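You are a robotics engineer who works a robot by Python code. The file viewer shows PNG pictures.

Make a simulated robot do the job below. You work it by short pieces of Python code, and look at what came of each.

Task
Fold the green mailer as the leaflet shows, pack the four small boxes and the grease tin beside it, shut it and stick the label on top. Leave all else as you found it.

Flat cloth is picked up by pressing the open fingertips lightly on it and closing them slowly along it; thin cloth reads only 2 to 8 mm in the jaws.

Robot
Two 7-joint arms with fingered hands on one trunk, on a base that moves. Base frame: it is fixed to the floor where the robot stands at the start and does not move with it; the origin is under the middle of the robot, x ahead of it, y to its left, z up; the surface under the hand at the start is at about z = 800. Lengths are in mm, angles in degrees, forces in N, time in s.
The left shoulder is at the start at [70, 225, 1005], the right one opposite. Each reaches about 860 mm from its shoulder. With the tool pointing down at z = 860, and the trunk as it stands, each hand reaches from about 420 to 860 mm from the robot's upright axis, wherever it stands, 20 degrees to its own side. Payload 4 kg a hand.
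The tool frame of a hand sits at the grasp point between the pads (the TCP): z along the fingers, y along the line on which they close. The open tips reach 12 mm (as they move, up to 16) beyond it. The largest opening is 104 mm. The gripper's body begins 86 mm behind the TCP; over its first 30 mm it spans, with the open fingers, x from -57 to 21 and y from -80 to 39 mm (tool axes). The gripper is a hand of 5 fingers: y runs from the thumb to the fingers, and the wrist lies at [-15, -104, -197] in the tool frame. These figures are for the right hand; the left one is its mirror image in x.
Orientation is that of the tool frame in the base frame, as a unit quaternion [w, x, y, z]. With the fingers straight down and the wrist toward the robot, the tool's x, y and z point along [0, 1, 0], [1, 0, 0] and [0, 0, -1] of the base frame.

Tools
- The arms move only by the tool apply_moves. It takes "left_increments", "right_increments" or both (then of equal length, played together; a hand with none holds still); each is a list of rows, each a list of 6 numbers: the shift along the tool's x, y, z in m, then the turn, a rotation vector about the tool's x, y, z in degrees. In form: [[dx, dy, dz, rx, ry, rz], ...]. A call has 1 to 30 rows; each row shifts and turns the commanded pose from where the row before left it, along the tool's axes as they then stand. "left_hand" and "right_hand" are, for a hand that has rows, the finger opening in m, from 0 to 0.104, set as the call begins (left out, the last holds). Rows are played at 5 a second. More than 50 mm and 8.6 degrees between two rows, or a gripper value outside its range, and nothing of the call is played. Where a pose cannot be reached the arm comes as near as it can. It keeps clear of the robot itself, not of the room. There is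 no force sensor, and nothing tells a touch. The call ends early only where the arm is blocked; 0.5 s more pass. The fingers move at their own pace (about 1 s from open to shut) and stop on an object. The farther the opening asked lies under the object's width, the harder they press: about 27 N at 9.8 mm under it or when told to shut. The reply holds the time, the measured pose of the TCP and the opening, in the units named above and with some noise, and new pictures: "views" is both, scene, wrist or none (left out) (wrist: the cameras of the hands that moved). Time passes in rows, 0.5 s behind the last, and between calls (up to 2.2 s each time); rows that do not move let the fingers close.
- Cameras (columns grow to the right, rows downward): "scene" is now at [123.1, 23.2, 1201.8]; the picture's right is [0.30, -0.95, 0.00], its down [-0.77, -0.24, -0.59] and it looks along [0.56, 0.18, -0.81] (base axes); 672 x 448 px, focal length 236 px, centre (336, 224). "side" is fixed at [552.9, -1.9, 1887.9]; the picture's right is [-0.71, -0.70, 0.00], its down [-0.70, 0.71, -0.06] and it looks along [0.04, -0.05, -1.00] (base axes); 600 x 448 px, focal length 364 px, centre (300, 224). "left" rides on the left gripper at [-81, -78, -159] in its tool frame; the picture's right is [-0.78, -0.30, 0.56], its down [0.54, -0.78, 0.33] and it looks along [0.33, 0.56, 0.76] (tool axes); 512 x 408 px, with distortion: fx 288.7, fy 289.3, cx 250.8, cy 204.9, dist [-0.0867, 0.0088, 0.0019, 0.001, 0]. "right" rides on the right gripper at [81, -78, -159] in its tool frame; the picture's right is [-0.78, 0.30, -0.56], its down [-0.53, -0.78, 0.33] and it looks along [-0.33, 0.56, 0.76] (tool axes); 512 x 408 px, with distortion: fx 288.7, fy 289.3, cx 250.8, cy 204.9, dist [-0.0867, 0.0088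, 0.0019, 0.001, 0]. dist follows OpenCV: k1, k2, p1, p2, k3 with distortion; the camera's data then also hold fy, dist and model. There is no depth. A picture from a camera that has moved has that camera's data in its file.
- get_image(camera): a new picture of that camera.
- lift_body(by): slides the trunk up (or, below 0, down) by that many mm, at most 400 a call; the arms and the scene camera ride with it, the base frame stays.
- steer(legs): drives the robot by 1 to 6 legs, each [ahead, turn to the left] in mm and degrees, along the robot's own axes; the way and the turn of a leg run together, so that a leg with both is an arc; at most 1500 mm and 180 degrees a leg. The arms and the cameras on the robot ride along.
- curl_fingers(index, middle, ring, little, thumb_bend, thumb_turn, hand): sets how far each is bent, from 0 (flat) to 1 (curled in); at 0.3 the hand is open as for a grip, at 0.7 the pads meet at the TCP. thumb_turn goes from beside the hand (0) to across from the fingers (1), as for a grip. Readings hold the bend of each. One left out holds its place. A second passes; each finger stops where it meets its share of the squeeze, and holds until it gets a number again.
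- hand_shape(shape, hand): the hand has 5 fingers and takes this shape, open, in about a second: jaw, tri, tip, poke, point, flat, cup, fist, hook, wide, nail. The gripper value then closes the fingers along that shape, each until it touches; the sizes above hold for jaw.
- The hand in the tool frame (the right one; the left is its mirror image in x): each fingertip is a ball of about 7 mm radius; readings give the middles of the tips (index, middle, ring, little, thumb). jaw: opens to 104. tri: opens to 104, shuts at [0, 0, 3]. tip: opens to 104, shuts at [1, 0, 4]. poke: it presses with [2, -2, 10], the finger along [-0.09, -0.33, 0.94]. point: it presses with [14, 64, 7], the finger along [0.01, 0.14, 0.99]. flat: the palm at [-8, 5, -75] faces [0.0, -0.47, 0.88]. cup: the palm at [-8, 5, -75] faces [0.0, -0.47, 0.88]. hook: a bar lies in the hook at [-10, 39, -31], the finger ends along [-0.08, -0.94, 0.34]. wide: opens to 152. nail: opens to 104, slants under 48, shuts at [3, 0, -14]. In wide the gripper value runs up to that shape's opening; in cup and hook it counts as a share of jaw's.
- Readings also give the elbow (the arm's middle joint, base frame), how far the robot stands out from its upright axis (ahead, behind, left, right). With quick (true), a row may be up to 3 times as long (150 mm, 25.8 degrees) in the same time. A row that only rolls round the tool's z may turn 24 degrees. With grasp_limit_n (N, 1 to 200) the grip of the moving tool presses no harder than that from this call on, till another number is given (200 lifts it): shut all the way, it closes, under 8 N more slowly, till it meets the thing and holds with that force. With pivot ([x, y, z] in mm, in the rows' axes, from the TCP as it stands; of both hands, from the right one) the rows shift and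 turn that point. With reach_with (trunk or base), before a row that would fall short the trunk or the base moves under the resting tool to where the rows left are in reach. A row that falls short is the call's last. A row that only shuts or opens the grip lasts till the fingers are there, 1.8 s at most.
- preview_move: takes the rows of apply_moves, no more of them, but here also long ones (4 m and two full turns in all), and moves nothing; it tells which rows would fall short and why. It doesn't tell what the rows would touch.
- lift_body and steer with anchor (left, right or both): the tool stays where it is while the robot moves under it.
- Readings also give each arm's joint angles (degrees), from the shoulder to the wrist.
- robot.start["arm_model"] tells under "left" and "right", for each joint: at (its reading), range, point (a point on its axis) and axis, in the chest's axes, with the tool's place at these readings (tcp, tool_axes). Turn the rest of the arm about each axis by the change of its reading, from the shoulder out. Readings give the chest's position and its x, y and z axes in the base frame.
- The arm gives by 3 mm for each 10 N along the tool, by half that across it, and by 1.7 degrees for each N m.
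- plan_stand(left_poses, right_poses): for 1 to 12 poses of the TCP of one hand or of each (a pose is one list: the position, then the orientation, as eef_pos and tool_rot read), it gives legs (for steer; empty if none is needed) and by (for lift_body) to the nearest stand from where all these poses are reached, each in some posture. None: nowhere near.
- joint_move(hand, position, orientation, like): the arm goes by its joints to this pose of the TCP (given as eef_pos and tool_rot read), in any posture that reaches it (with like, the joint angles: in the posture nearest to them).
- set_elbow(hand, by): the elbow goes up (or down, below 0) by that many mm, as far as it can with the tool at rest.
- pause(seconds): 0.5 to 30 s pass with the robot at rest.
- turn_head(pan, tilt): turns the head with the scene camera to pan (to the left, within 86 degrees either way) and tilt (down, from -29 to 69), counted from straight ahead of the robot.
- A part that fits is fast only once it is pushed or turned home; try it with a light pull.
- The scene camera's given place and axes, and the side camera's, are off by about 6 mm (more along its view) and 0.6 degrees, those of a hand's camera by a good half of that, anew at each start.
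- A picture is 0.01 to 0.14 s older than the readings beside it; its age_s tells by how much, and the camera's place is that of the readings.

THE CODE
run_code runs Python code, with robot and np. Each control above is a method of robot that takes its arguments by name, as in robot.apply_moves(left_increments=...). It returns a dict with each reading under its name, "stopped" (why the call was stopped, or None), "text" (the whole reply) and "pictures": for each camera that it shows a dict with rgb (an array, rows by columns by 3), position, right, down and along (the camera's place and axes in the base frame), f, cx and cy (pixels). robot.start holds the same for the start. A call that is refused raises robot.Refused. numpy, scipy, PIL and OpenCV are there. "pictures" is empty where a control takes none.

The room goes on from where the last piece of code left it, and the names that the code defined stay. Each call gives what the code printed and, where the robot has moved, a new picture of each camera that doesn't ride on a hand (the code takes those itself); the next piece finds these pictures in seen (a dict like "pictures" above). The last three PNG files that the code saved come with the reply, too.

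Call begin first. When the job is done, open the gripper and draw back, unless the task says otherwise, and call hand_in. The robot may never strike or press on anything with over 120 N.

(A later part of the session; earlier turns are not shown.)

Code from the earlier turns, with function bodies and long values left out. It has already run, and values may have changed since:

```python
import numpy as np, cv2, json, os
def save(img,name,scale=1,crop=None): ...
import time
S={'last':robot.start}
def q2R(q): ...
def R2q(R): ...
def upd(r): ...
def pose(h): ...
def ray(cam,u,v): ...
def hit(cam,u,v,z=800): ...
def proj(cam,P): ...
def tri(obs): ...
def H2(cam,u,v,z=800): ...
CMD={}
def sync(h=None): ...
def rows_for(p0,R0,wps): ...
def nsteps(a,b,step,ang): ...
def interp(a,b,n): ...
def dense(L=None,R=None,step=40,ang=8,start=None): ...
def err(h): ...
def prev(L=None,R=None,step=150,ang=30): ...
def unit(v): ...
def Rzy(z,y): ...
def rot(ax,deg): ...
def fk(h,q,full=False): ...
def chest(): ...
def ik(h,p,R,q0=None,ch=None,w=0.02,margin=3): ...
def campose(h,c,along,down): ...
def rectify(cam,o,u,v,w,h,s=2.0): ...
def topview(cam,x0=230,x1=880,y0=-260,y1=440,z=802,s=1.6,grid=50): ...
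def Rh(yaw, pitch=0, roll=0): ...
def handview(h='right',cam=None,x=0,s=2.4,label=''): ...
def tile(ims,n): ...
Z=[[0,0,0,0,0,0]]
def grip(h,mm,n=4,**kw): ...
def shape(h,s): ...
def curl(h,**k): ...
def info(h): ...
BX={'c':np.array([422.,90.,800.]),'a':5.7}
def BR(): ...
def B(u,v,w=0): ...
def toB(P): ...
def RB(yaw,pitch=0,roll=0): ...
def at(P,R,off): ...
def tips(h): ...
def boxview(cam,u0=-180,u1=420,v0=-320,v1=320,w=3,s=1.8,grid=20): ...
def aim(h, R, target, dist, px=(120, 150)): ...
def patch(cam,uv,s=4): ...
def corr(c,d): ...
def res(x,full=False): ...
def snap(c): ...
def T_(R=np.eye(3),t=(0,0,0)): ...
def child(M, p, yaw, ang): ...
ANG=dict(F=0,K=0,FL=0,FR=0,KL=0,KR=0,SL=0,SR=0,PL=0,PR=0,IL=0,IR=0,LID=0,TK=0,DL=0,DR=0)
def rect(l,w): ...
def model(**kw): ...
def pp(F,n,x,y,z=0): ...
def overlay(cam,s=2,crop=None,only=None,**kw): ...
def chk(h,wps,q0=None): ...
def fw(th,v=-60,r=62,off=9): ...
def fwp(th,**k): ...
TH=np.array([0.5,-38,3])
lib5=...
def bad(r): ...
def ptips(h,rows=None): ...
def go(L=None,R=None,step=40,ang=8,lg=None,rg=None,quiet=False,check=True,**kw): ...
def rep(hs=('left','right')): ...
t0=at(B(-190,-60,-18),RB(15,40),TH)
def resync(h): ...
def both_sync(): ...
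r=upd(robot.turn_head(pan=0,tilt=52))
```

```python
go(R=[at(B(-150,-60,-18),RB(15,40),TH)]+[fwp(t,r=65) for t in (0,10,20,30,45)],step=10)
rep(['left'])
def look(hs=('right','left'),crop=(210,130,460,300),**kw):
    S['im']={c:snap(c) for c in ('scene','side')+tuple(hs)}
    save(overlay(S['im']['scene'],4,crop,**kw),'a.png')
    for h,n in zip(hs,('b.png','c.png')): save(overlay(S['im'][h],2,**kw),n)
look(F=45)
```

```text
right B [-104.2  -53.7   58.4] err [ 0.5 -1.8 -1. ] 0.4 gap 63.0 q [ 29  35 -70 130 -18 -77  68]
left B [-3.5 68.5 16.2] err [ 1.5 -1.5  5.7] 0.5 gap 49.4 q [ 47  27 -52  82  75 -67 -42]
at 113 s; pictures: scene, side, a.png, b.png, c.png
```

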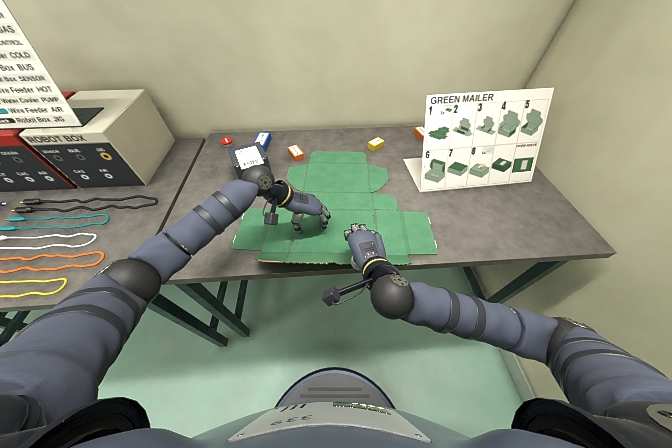

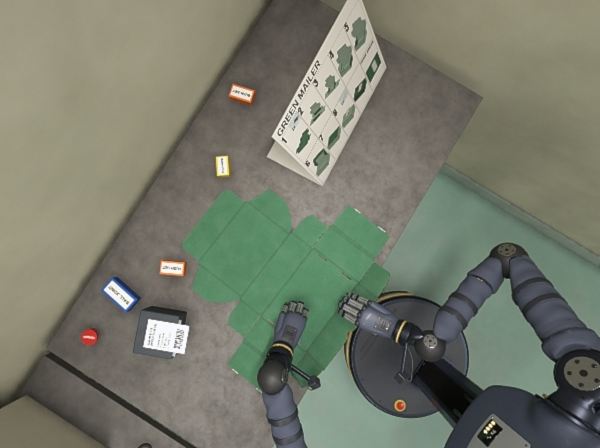

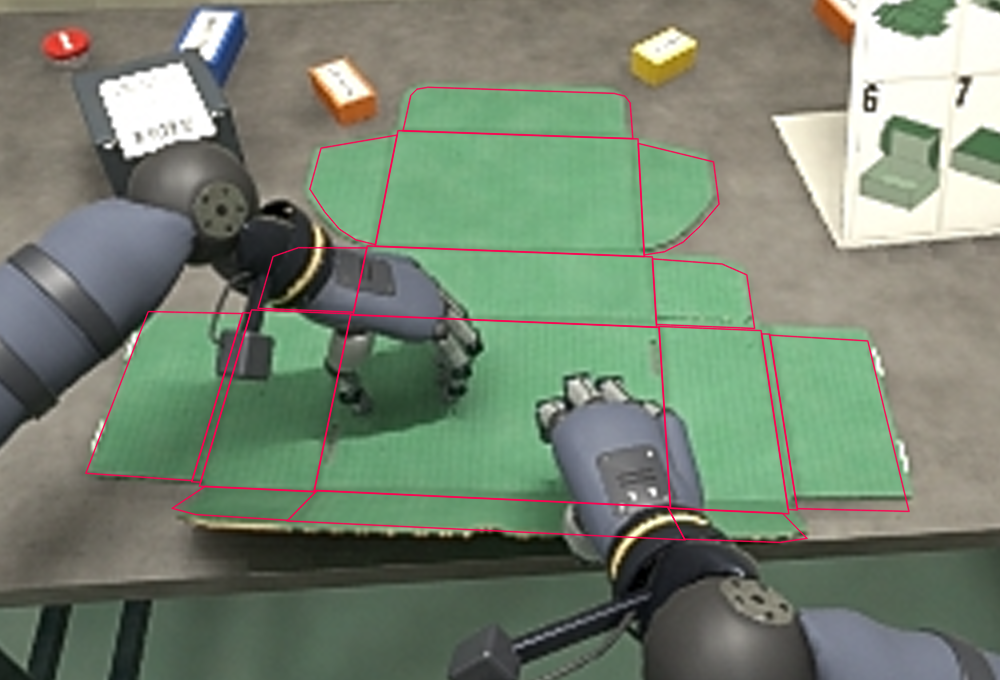

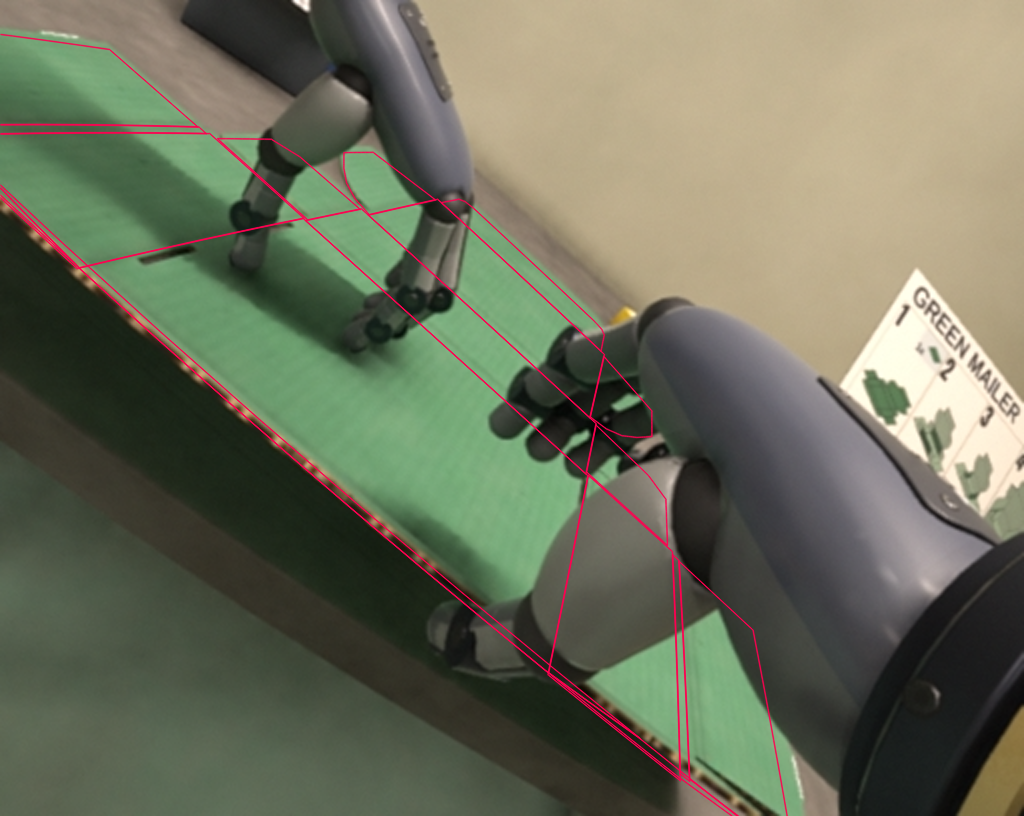

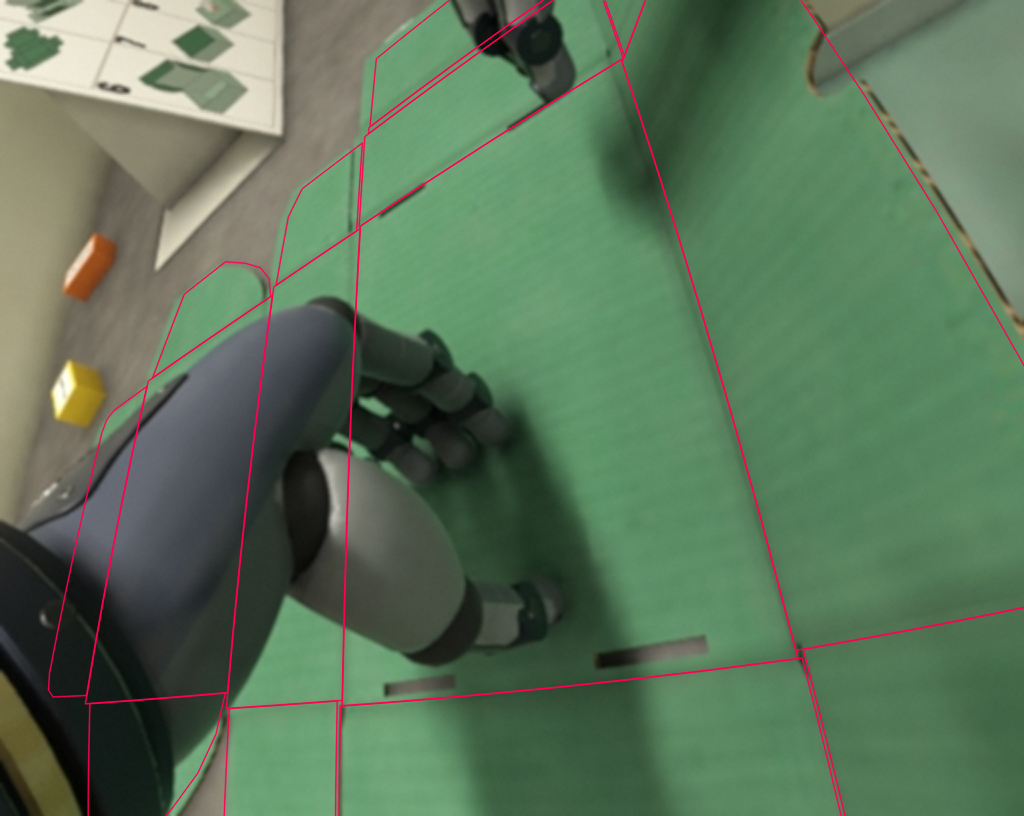

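```python
go(R=[fwp(t,r=65) for t in (55,65,75,85,95)],step=10); info('right')
im_a=snap('left'); im_b=snap('scene')
go(R=[fwp(t,r=65,off=12) for t in (85,70,55,40)],step=10); info('right')
look(hs=('left',),F=60)
save(overlay(im_b,4,(210,130,460,300),F=95),'c.png')
```

```text
right B [-51.2 -50.6  76.1] err [0.7 0.3 0.7] 0.6 gap 59.6 q [ 42  30 -62 120  13 -83  57]
jaw 59.6 [0.47, 0.47, 0.47, 0.46, 0.47, 1.0] [[5.4, 37.0, 4.2], [-11.7, 36.8, 4.0], [-27.0, 37.8, 0.2], [-43.2, 39.8, -11.6], [0.3, -37.3, 2.7]]
right B [-109.7  -51.8   53.5] err [0.7 0.2 0.2] 0.3 gap 60.4 q [ 27  35 -72 129 -22 -76  69]
jaw 60.4 [0.47, 0.47, 0.47, 0.46, 0.47, 0.99] [[5.4, 37.0, 4.2], [-11.7, 36.8, 4.0], [-27.0, 37.8, 0.2], [-43.2, 39.8, -11.6], [-0.3, -37.7, 2.6]]
at 117 s; pictures: scene, side, a.png, b.png, c.png
```

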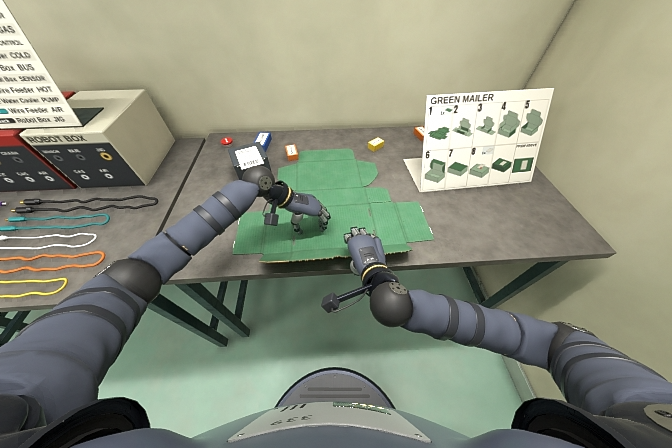

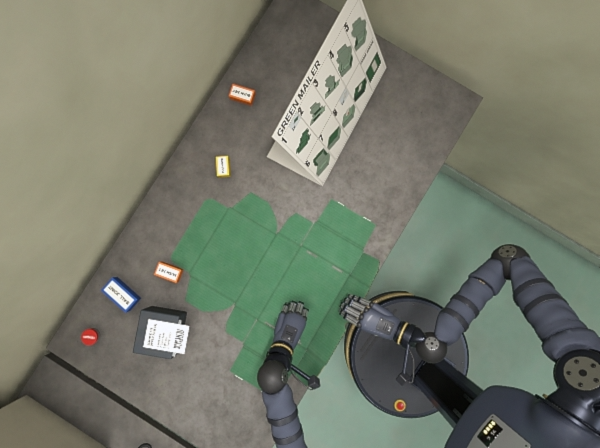

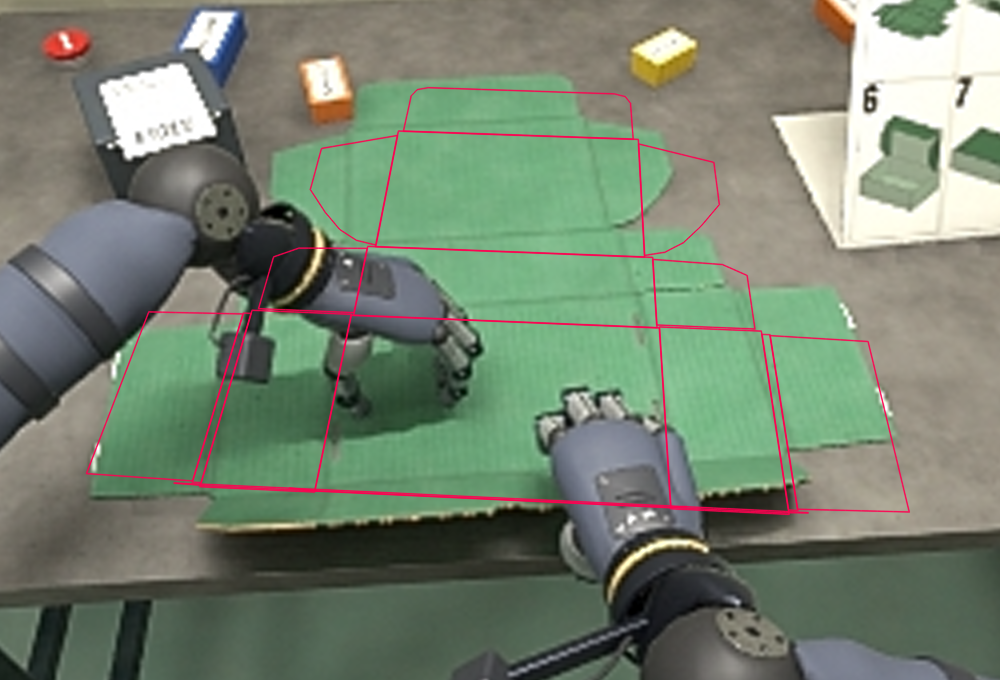

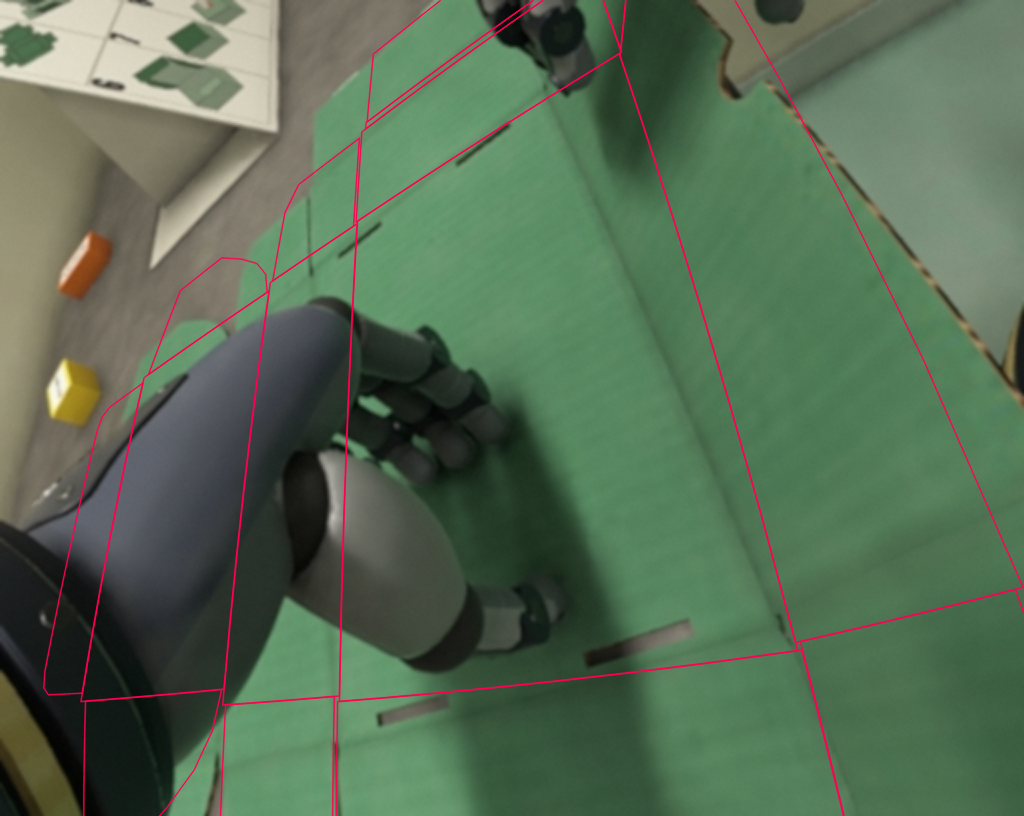

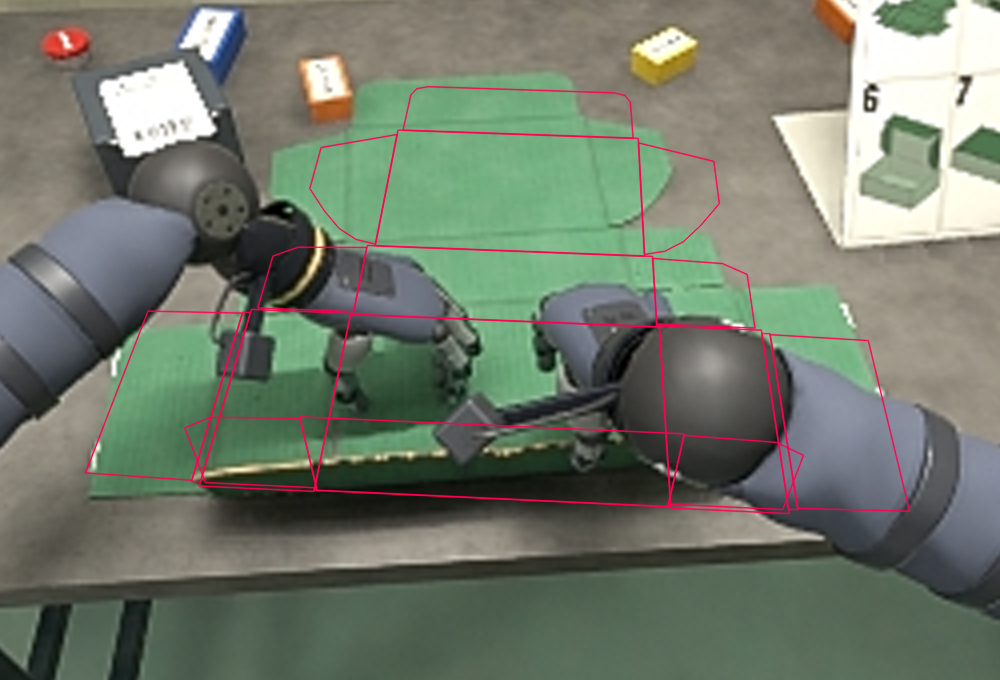

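```python
lib6=r'''
def masks(cam):
    a=cam['rgb'].astype(np.float32); R,G,Bc=a[...,0],a[...,1],a[...,2]
    g=(G-np.maximum(R,Bc))/(G+8)
    ob=np.clip((g-0.03)/0.19,0,1)
    H,W=G.shape
    valid=((g>0.2)|((R>=G-4)&(R>Bc+3)&(G>55))).astype(np.uint8)
    valid=cv2.morphologyEx(valid,cv2.MORPH_CLOSE,np.ones((4,4),np.uint8))
    valid=cv2.erode(valid,np.ones((3,3),np.uint8))
    return ob,valid.astype(np.float32)
def sil(cam,F,ss=3):
    H,W=cam['rgb'].shape[:2]; m=np.zeros((H*ss,W*ss),np.uint8)
    for n,(M,poly) in F.items():
        P=np.c_[np.array(poly,float),np.zeros(len(poly)),np.ones(len(poly))]@M.T; P=P[:,:3]
        if 'dist' in cam:
            P=np.vstack([np.linspace(P[i],P[(i+1)%len(P)],6,endpoint=False) for i in range(len(P))])
            d=P-cam['position']; ok=((d@cam['along'])>20)&(np.hypot(d@cam['right'],d@cam['down'])<1.9*(d@cam['along']))
            P=P[ok]
            if len(P)<3: continue
        uv=(proj(cam,P)+0.5)*ss-0.5
        cv2.fillPoly(m,[(uv*16).astype(np.int32)],255,cv2.LINE_8,4)
    return cv2.resize(m,(W,H),interpolation=cv2.INTER_AREA).astype(np.float32)/255
def fit(cams,keys=('x','y','a'),sig=(4,1.5),verbose=True):
    ms=[masks(c) for c in cams]
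    def get(k): return BX['c'][0] if k=='x' else BX['c'][1] if k=='y' else BX['a'] if k=='a' else ANG[k]
    def put(x):
        for k,v in zip(keys,x):
            if k=='x': BX['c'][0]=v
            elif k=='y': BX['c'][1]=v
            elif k=='a': BX['a']=float(v)
            else: ANG[k]=float(v)
    x=np.array([get(k) for k in keys],float); h=np.array([1.5 if k in 'xy' else 0.4 if k=='a' else 2.0 for k in keys])
    for s in sig:
        ws=[cv2.GaussianBlur(v,(0,0),s) for o,v in ms]
        def f(x):
            put(x); F=model()
            return np.concatenate([cv2.GaussianBlur((sil(c,F)-o)*v,(0,0),s)[::2,::2].ravel() for c,(o,v) in zip(cams,ms)])
        for it in range(7):
            r0=f(x); J=np.stack([(f(x+np.eye(len(x))[i]*h[i])-f(x-np.eye(len(x))[i]*h[i]))/(2*h[i]) for i in range(len(x))],1)
            w=1/(1+(r0/0.35)**2) if s<2 else np.ones_like(r0)
            dx=-np.linalg.solve((J*w[:,None]).T@J+np.diag(1e-3/h**2),(J*w[:,None]).T@r0); dx=np.clip(dx,-8*h,8*h); x=x+dx
            if np.abs(dx/h).max()<0.1: break
    put(x)
    if verbose: print('fit',dict(zip(keys,np.round(x,1).tolist())))
def look(hs=(),crop=None,keys=None,fitcams=('scene','side'),side=False,**kw):
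    ANG.update(kw)
    S['im']={c:snap(c) for c in ('scene','side')+tuple(hs)}
    if keys: fit([S['im'][c] for c in fitcams],keys)
    show(hs,crop,side)
def cropof(cam,hw,hh,P=None):
    u,v=proj(cam,B(30,0,40) if P is None else P)[0]; H,W=cam['rgb'].shape[:2]
    u=int(np.clip(u,hw,W-hw)); v=int(np.clip(v,hh,H-hh)); return (u-hw,v-hh,u+hw,v+hh)
def show(hs=(),crop=None,side=True):
    a=overlay(S['im']['scene'],3.5,crop or cropof(S['im']['scene'],110,85))
    if side:
        b=overlay(S['im']['side'],3.5,cropof(S['im']['side'],95,85)); n=min(len(a),len(b)); a=np.hstack([a[:n],b[:n]])
    save(a,'a.png')
    if hs: save(np.hstack([overlay(S['im'][h],1.5) for h in hs]),'b.png')
'''
exec(lib6); open('lib6.py','w').write(lib6)
BX['a']=13.5; BX['c']=np.array([434.,86,800]); t_=time.time()
look(hs=('left','right'),keys=('x','y','a','F'),F=35,side=True); print(time.time()-t_)
```

```text
fit {'x': 440.7, 'y': 93.2, 'a': 14.0, 'F': 43.5}
6.558155536651611
at 117 s; pictures: a.png, b.png
```

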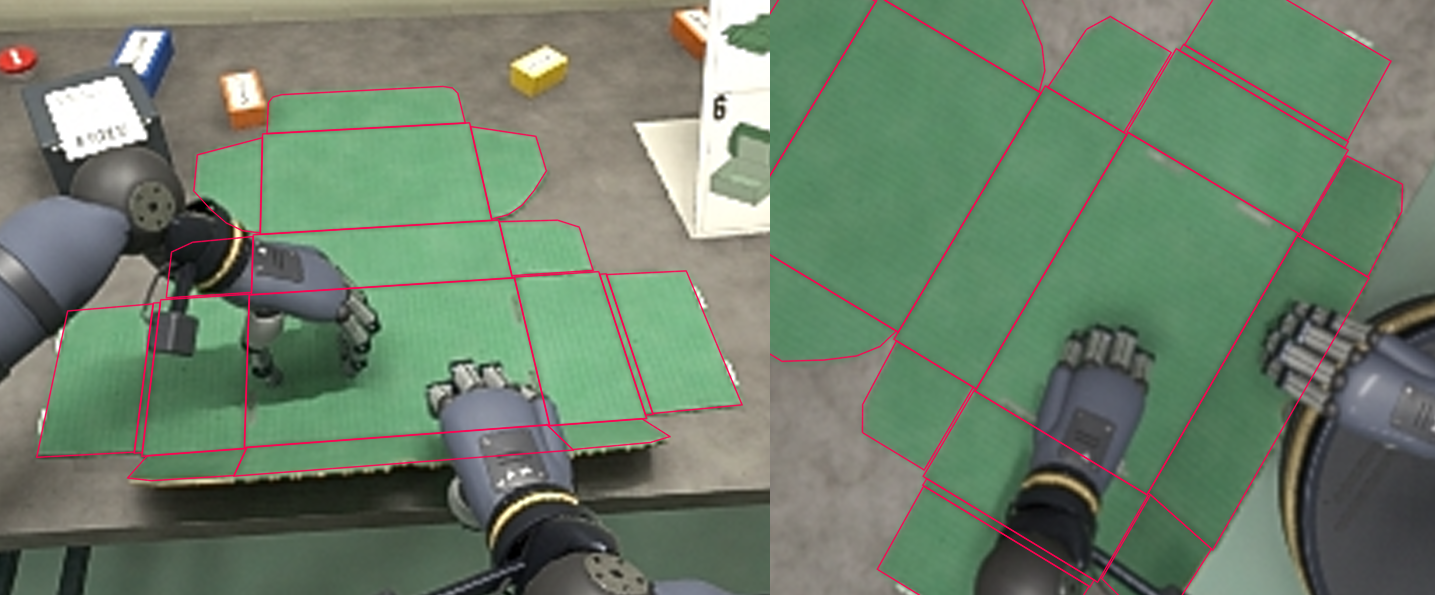

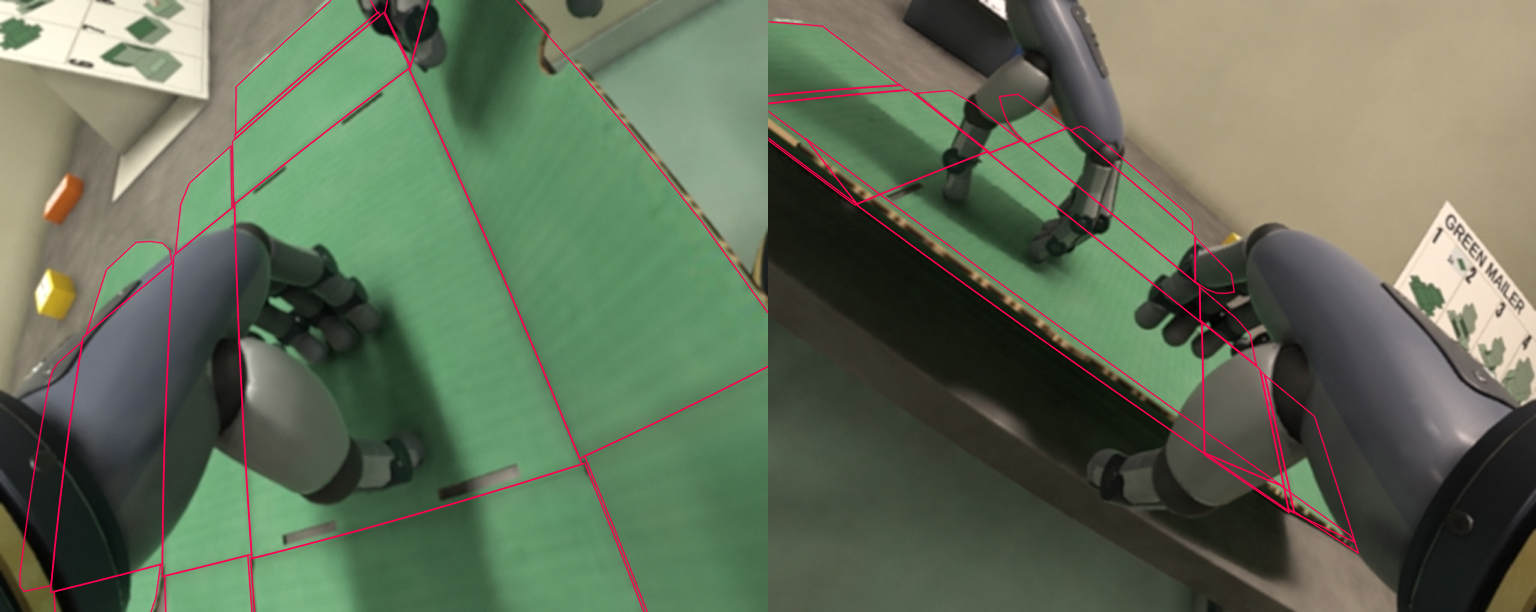

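```python
p,R=CMD['right']
go(R=[(p+BR()@np.array([-25,0,0]),R),(p+BR()@np.array([-30,-20,70]),R)],step=20)
go(L=(CMD['left'][0]+np.array([0,0,30]),None))
go(L=(B(8,5,40),RB(-85)),lg=100)
go(L=(B(8,5,10),None),step=8); print(toB(tips('left')))
shape('right','flat'); upd(robot.pause(seconds=0.6)); info('right')
FT=np.array([-11,100,-12.])
def fwf(th,v=-5,r=62,off=9): return at(fw(th,v,r,off),RB(15,np.interp(th,[40,125],[8,-5])),FT)
chk('right',[fwf(t) for t in (30,60,90,125)])
s0=at(B(-175,-5,45),RB(15,8),FT)
go(R=[(s0[0]+np.array([0,0,60]),s0[1]),s0])
look(hs=('left','right'),keys=('x','y','a'),F=38,side=True)
```

```text
right B [-167.5  -57.9  123.9] err [-0.  -0.1  0.6] 0.2 gap 60.3 q [ 30  38 -68 144 -15 -87  64]
left B [-15.7  68.4  40.2] err [ 0.2  0.2 -0.3] 0.2 gap 49.7 q [ 49  28 -52  84  75 -70 -39]
left B [ 9.9  5.6 39.5] err [ 1.9  0.6 -0.5] 0.3 gap 95.9 q [ 54  17 -54  71  74 -70 -42]
left B [ 9.6  5.2 14.5] err [1.6 0.2 4.5] 0.8 gap 94.3 q [ 52  16 -54  69  74 -67 -45]
[[  8.59 -51.55  12.31]
 [ 25.44 -49.16  11.42]
 [ 42.96 -49.74  15.78]
 [ 57.14 -43.6   33.64]
 [  4.71  63.05  10.86]]
flat 96.1 [0.01, 0.0, 0.0, 0.01, 0.7, 0.0] [[12.5, 96.0, -25.5], [-10.9, 105.7, -19.8], [-32.8, 97.8, -23.5], [-55.4, 74.7, -36.1], [40.4, 56.4, -46.5]]
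right [-240.  -20.   -2.] [ 23  36 -77 134  -9 -81  63] 0.0 0.0
right [-221.  -20.   30.] [ 29  33 -72 135   2 -88  60] 0.0 0.0
right [-193.  -20.   50.] [ 35  30 -66 132  15 -92  56] 0.0 0.0
right [-156.  -20.   54.] [ 40  27 -63 123  25 -92  52] 0.0 0.0
PREVIEW(n=5): right hand would fall short: row 1, 2, 3 (row 1: joint 4 at its end (1 is at the shoulder); short by 34.0 mm and 6.0 degrees; another posture of the arm reaches the last pose; with reach_with the robot looks for a place from which the rows are in reach)
Traceback (most recent call last):
  File "code28", line 12, in <module>
    go(R=[(s0[0]+np.array([0,0,60]),s0[1]),s0])
    ~~^^^^^^^^^^^^^^^^^^^^^^^^^^^^^^^^^^^^^^^^^
RuntimeError: not in reach
at 123 s; pictures: scene, side
```

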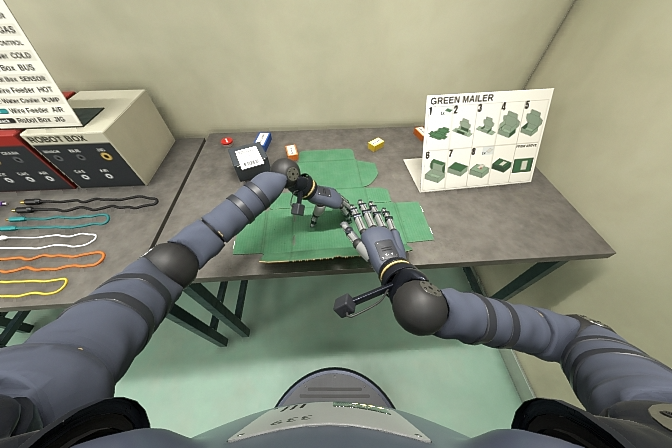

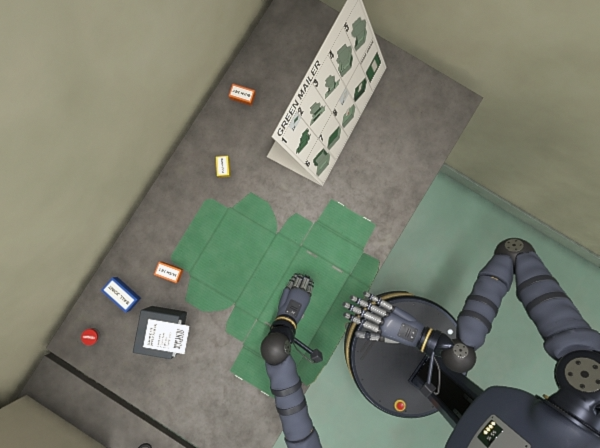

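```python
FT=np.array([-11,105.7,-19.8]); print(toB(tips('right')))
def fwf(th,v=0,r=62,off=9): return at(fw(th,v,r,off),RB(3,np.interp(th,[40,125],[3,-8])),FT)
w1=at(B(-120,0,100),RB(3,3),FT); w2=at(B(-168,0,80),RB(3,3),FT); s0=at(B(-168,0,35),RB(3,3),FT)
chk('right',[w1,w2,s0])
go(R=[w1,w2,s0])
look(hs=('left','right'),keys=('x','y','a'),F=38,side=True)
```

```text
[[ -96.23  -36.11  189.23]
 [ -82.31  -58.02  188.56]
 [ -88.38  -80.8   188.38]
 [-111.82 -106.35  189.34]
 [-144.02  -13.7   190.15]]
right [-225.    6.   75.] [  29   18  -68  136   -1 -110   62] 0.0 0.0
right [-273.    6.   55.] [  24   20  -76  140  -10 -111   66] 0.0 0.0
right [-273.    6.   10.] [  21   24  -79  135  -13 -102   69] 0.0 0.0
right B [-271.4    6.4    8.6] err [ 1.5  0.9 -1.1] 0.3 gap 96.1 q [  21   23  -79  134  -13 -102   69]
fit {'x': 440.8, 'y': 93.1, 'a': 14.1}
at 125 s; pictures: scene, side, a.png, b.png
```

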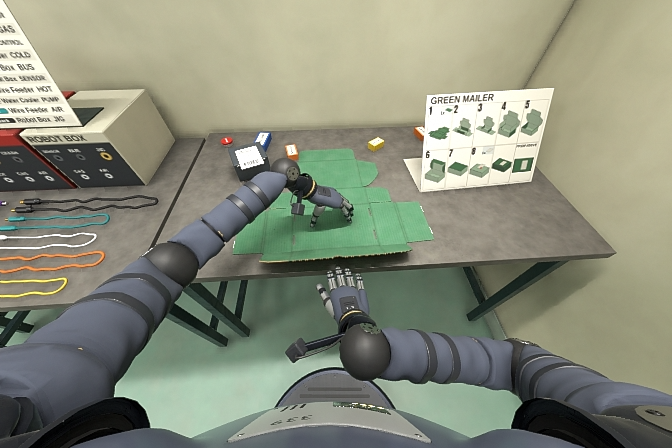

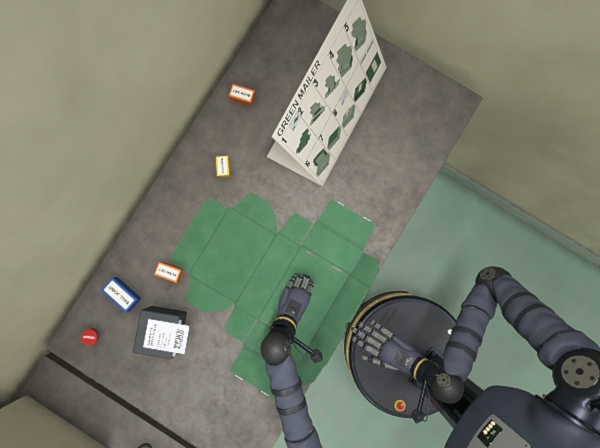

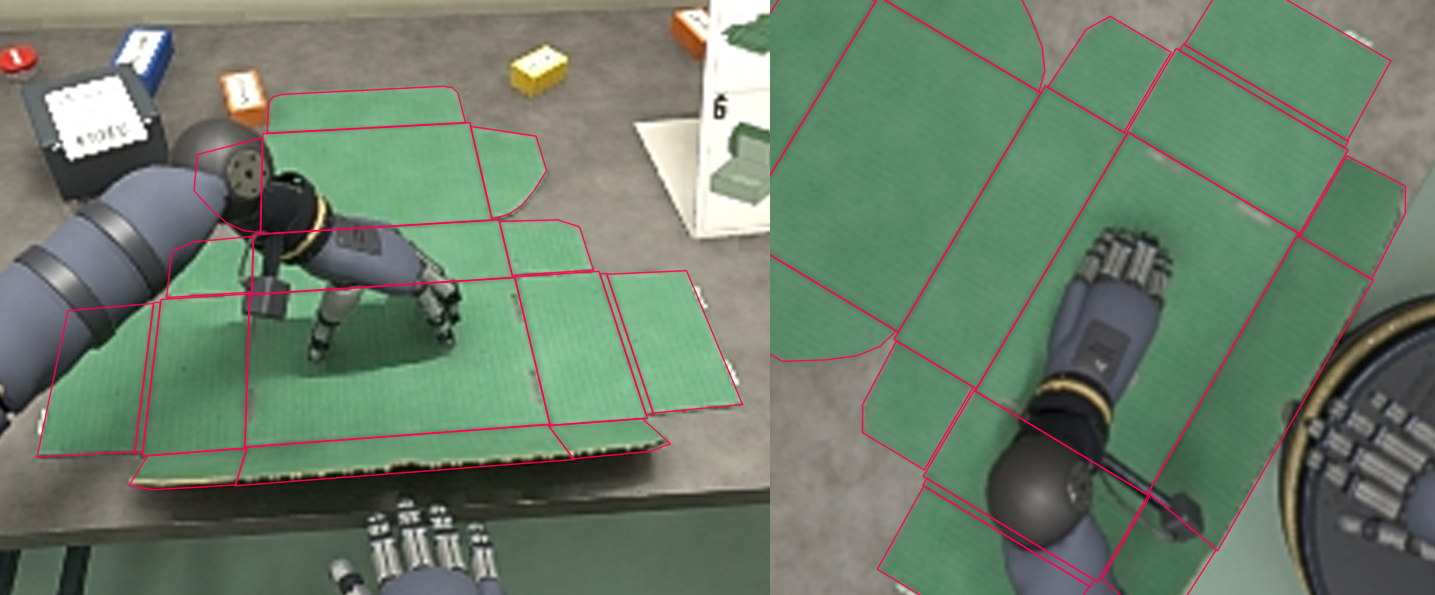

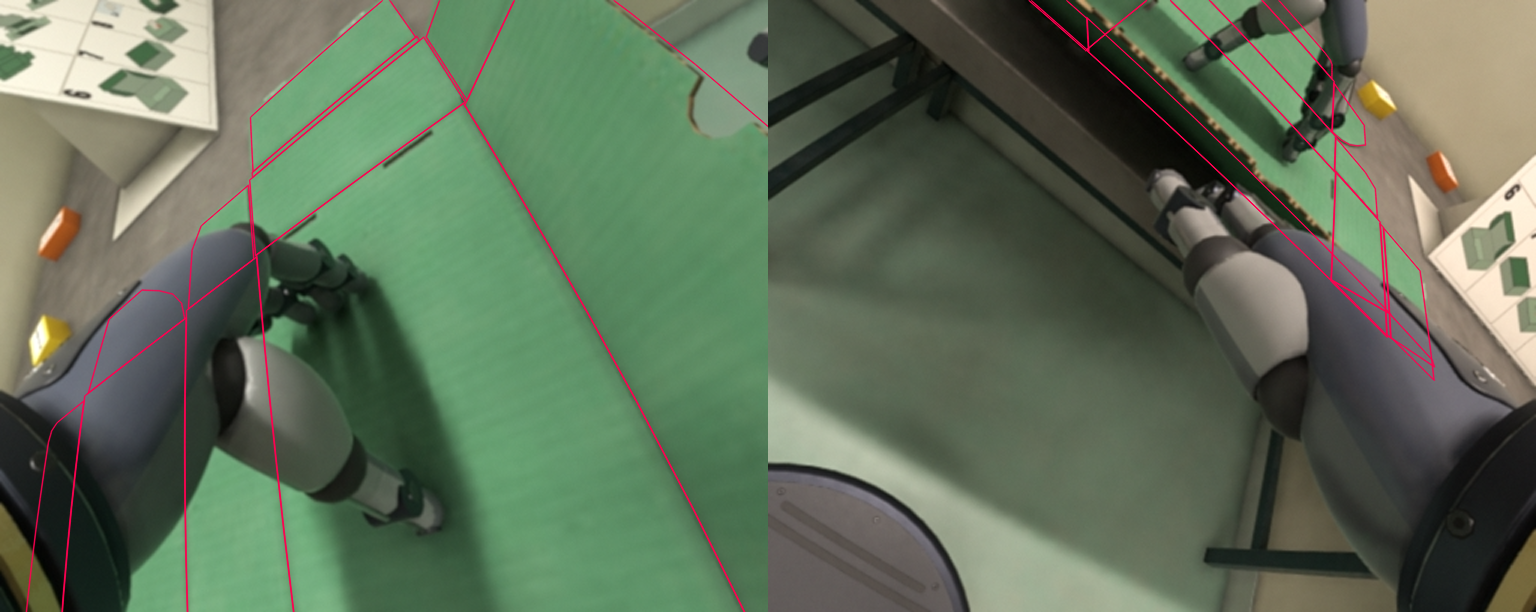

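```python
go(R=[fwf(t,v=-12,r=60) for t in (35,45,55,65,75,85,95,105,112,118)],step=10); info('right'); print(toB(tips('right')))
rep(['left'])
ANG['F']=118; c1=snap('left'); c2=snap('scene')
go(R=[fwf(t,v=-12,r=62,off=12) for t in (105,90,75,60)],step=12)
look(hs=('left','right'),keys=('x','y','a'),F=88,side=True)
save(np.hstack([overlay(c1,1.5,F=118)[:595],overlay(c2,3.5,cropof(c2,110,85),F=118)]),'c.png')
```

```text
right B [-172.7   -5.5   54.6] err [-0.6  1.2  3. ] 0.7 gap 96.1 q [  34   19  -60  124   16 -105   59]
flat 96.1 [0.01, 0.0, 0.0, 0.0, 0.7, 0.0] [[12.5, 96.0, -25.5], [-11.5, 109.1, -24.5], [-32.8, 97.8, -23.5], [-55.4, 74.7, -36.1], [40.4, 56.4, -46.5]]
[[ -75.27   12.62   69.04]
 [ -61.01  -10.59   66.48]
 [ -71.11  -32.51   66.71]
 [ -91.28  -56.36   81.79]
 [-113.77   38.27   94.5 ]]
left B [ 9.   5.1 13.5] err [1.1 0.  3.5] 0.9 gap 92.5 q [ 52  16 -54  69  74 -67 -45]
right B [-232.8   -6.5   29.1] err [-0.9  0.   1. ] 0.4 gap 96.1 q [  26   24  -70  133   -1 -103   65]
fit {'x': 459.2, 'y': 97.2, 'a': 12.1}
at 132 s; pictures: scene, side, a.png, b.png, c.png
```

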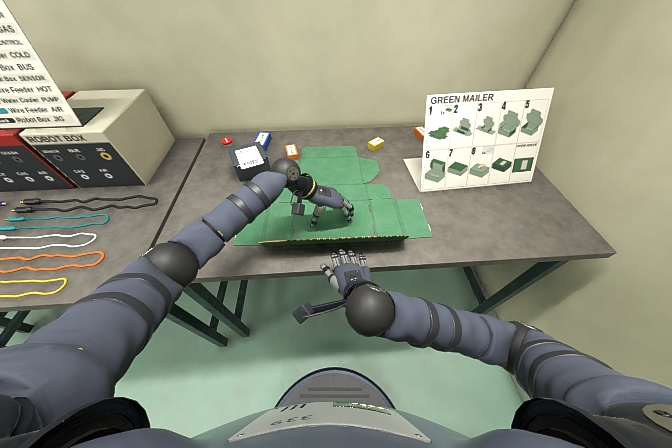

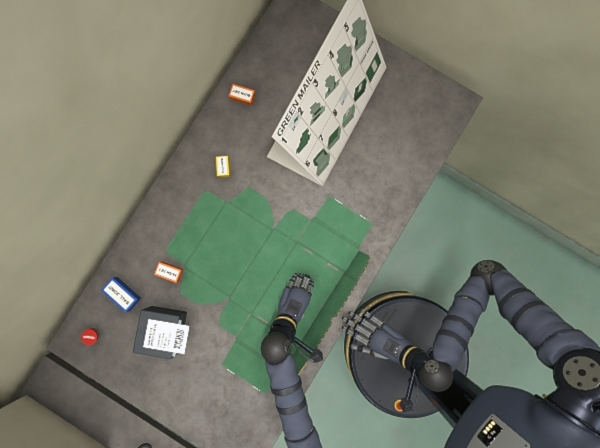

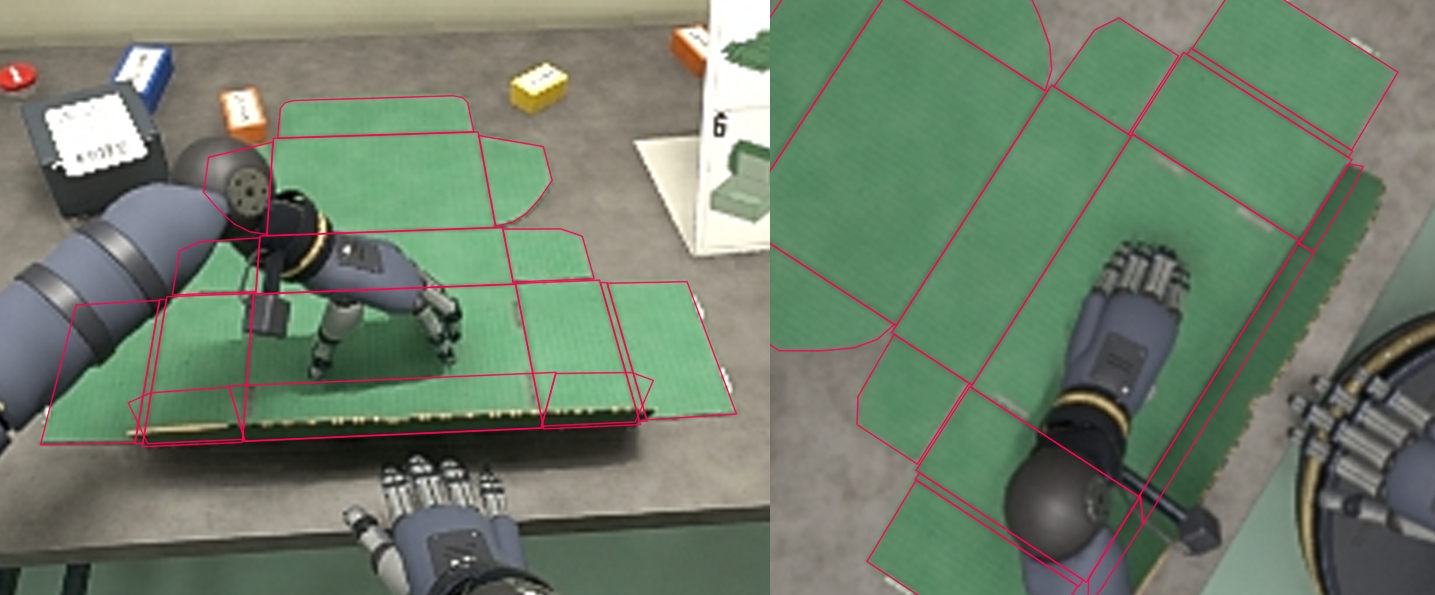

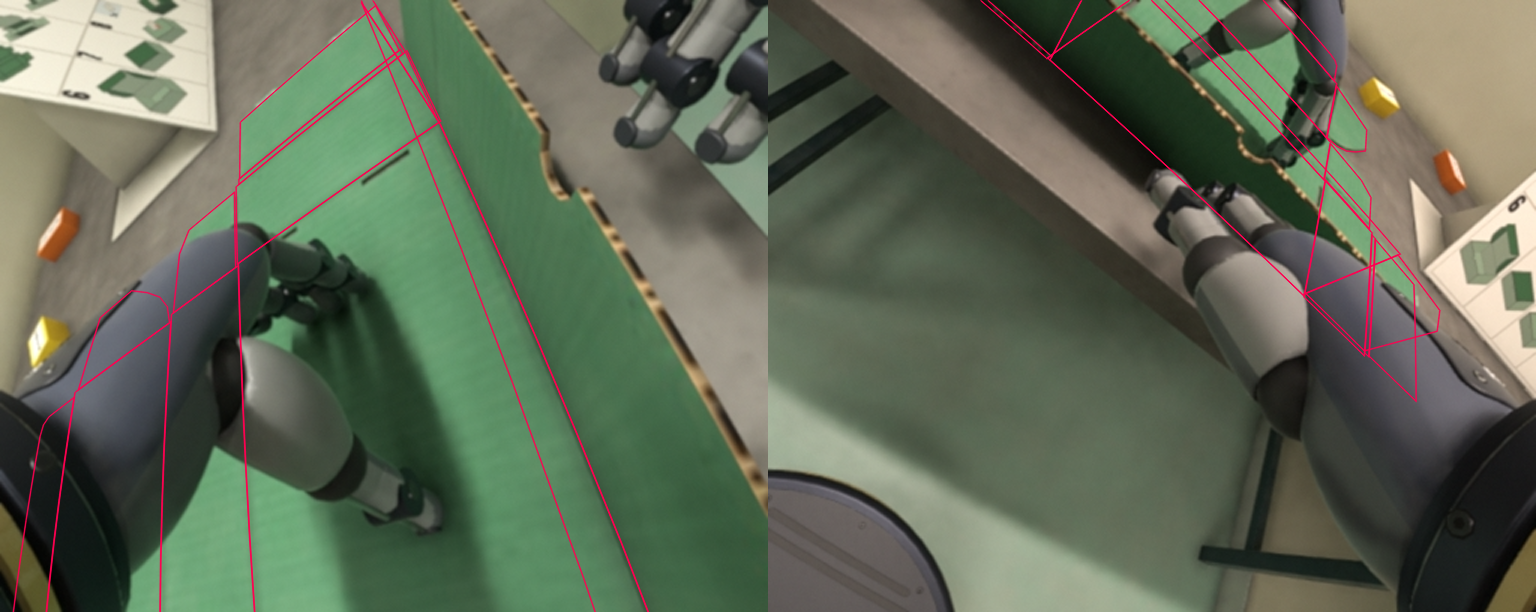

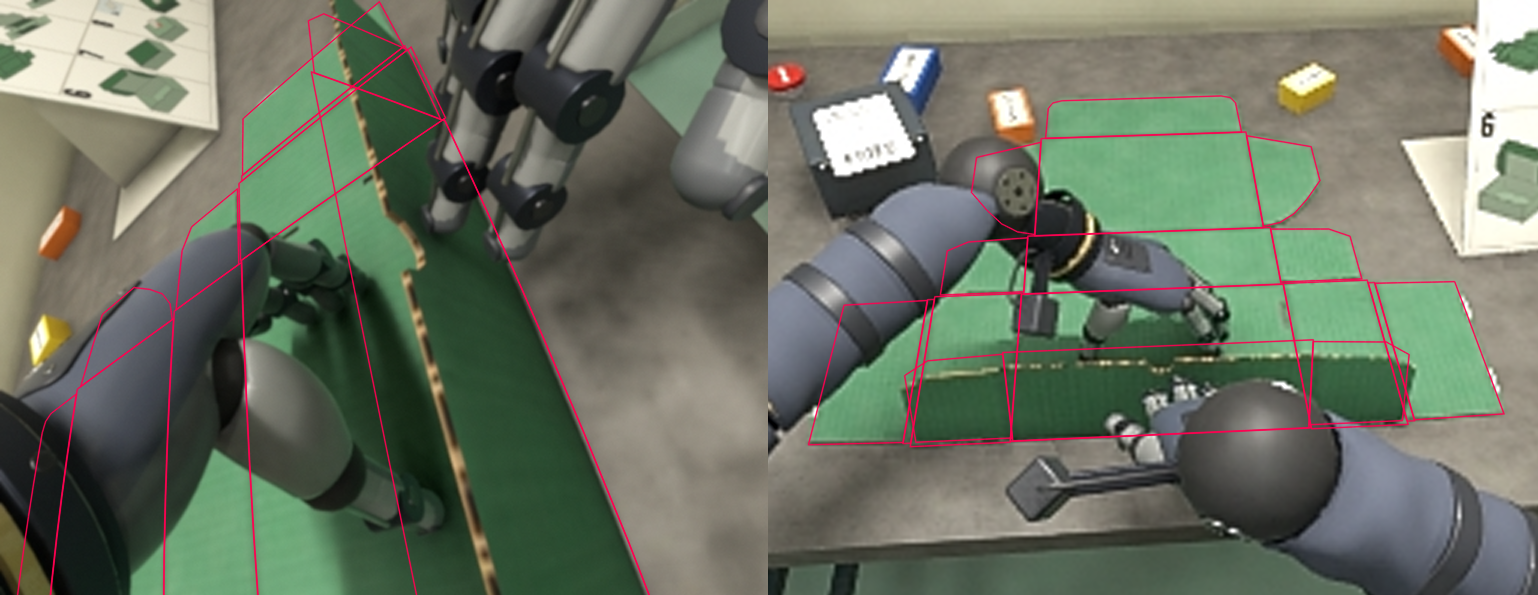

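```python
lib7=r'''
def fitang(key,obs,x=None,lo=-20,hi=200,edge=None):
    # obs: list of (cam,u,v) on the far edge (or given local edge) of panel key
    best=[]
    for a in np.arange(lo,hi,0.5):
        F=model(**{key:a}); poly=np.array(F[key][1]); L=poly[:,0].max() if x is None else x
        e=edge or ((L,poly[:,1].min()),(L,poly[:,1].max()))
        A=pp(F,key,*e[0]); Bq=pp(F,key,*e[1]); s=0
        for cam,u,v in obs:
            o,d=ray(cam,u,v); n=np.cross(d,Bq-A); s+=(((A-o)@n)/np.linalg.norm(n))**2
        best.append((s,a))
    b=np.array(best); idx=[i for i in range(1,len(b)-1) if b[i,0]<=b[i-1,0] and b[i,0]<=b[i+1,0]]
    return [(b[i,1].item(),round(float(np.sqrt(b[i,0]/len(obs))),1)) for i in idx]
'''
exec(lib7); open('lib7.py','w').write(lib7)
print('held',fitang('F',[(c1,448/1.5,445/1.5),(c1,370/1.5,150/1.5)]))
print('rest',fitang('F',[(S['im']['left'],680/1.5,350/1.5),(S['im']['left'],510/1.5,78/1.5)]), fitang('F',[(S['im']['right'],(1185-768)/1.5,65/1.5)]))
upd(robot.pause(seconds=5)); c3=snap('left'); save(np.hstack([overlay(S['im']['left'],1.5,F=64),overlay(c3,1.5,F=64)]),'b.png')
save(c1['rgb'],'c.png',5,(250,80,400,200))
```

```text
held [(102.5, 0.6)]
rest [(65.0, 0.4)] [(69.0, 0.1), (163.0, 0.0)]
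at 137 s; pictures: scene, side, b.png, c.png
```

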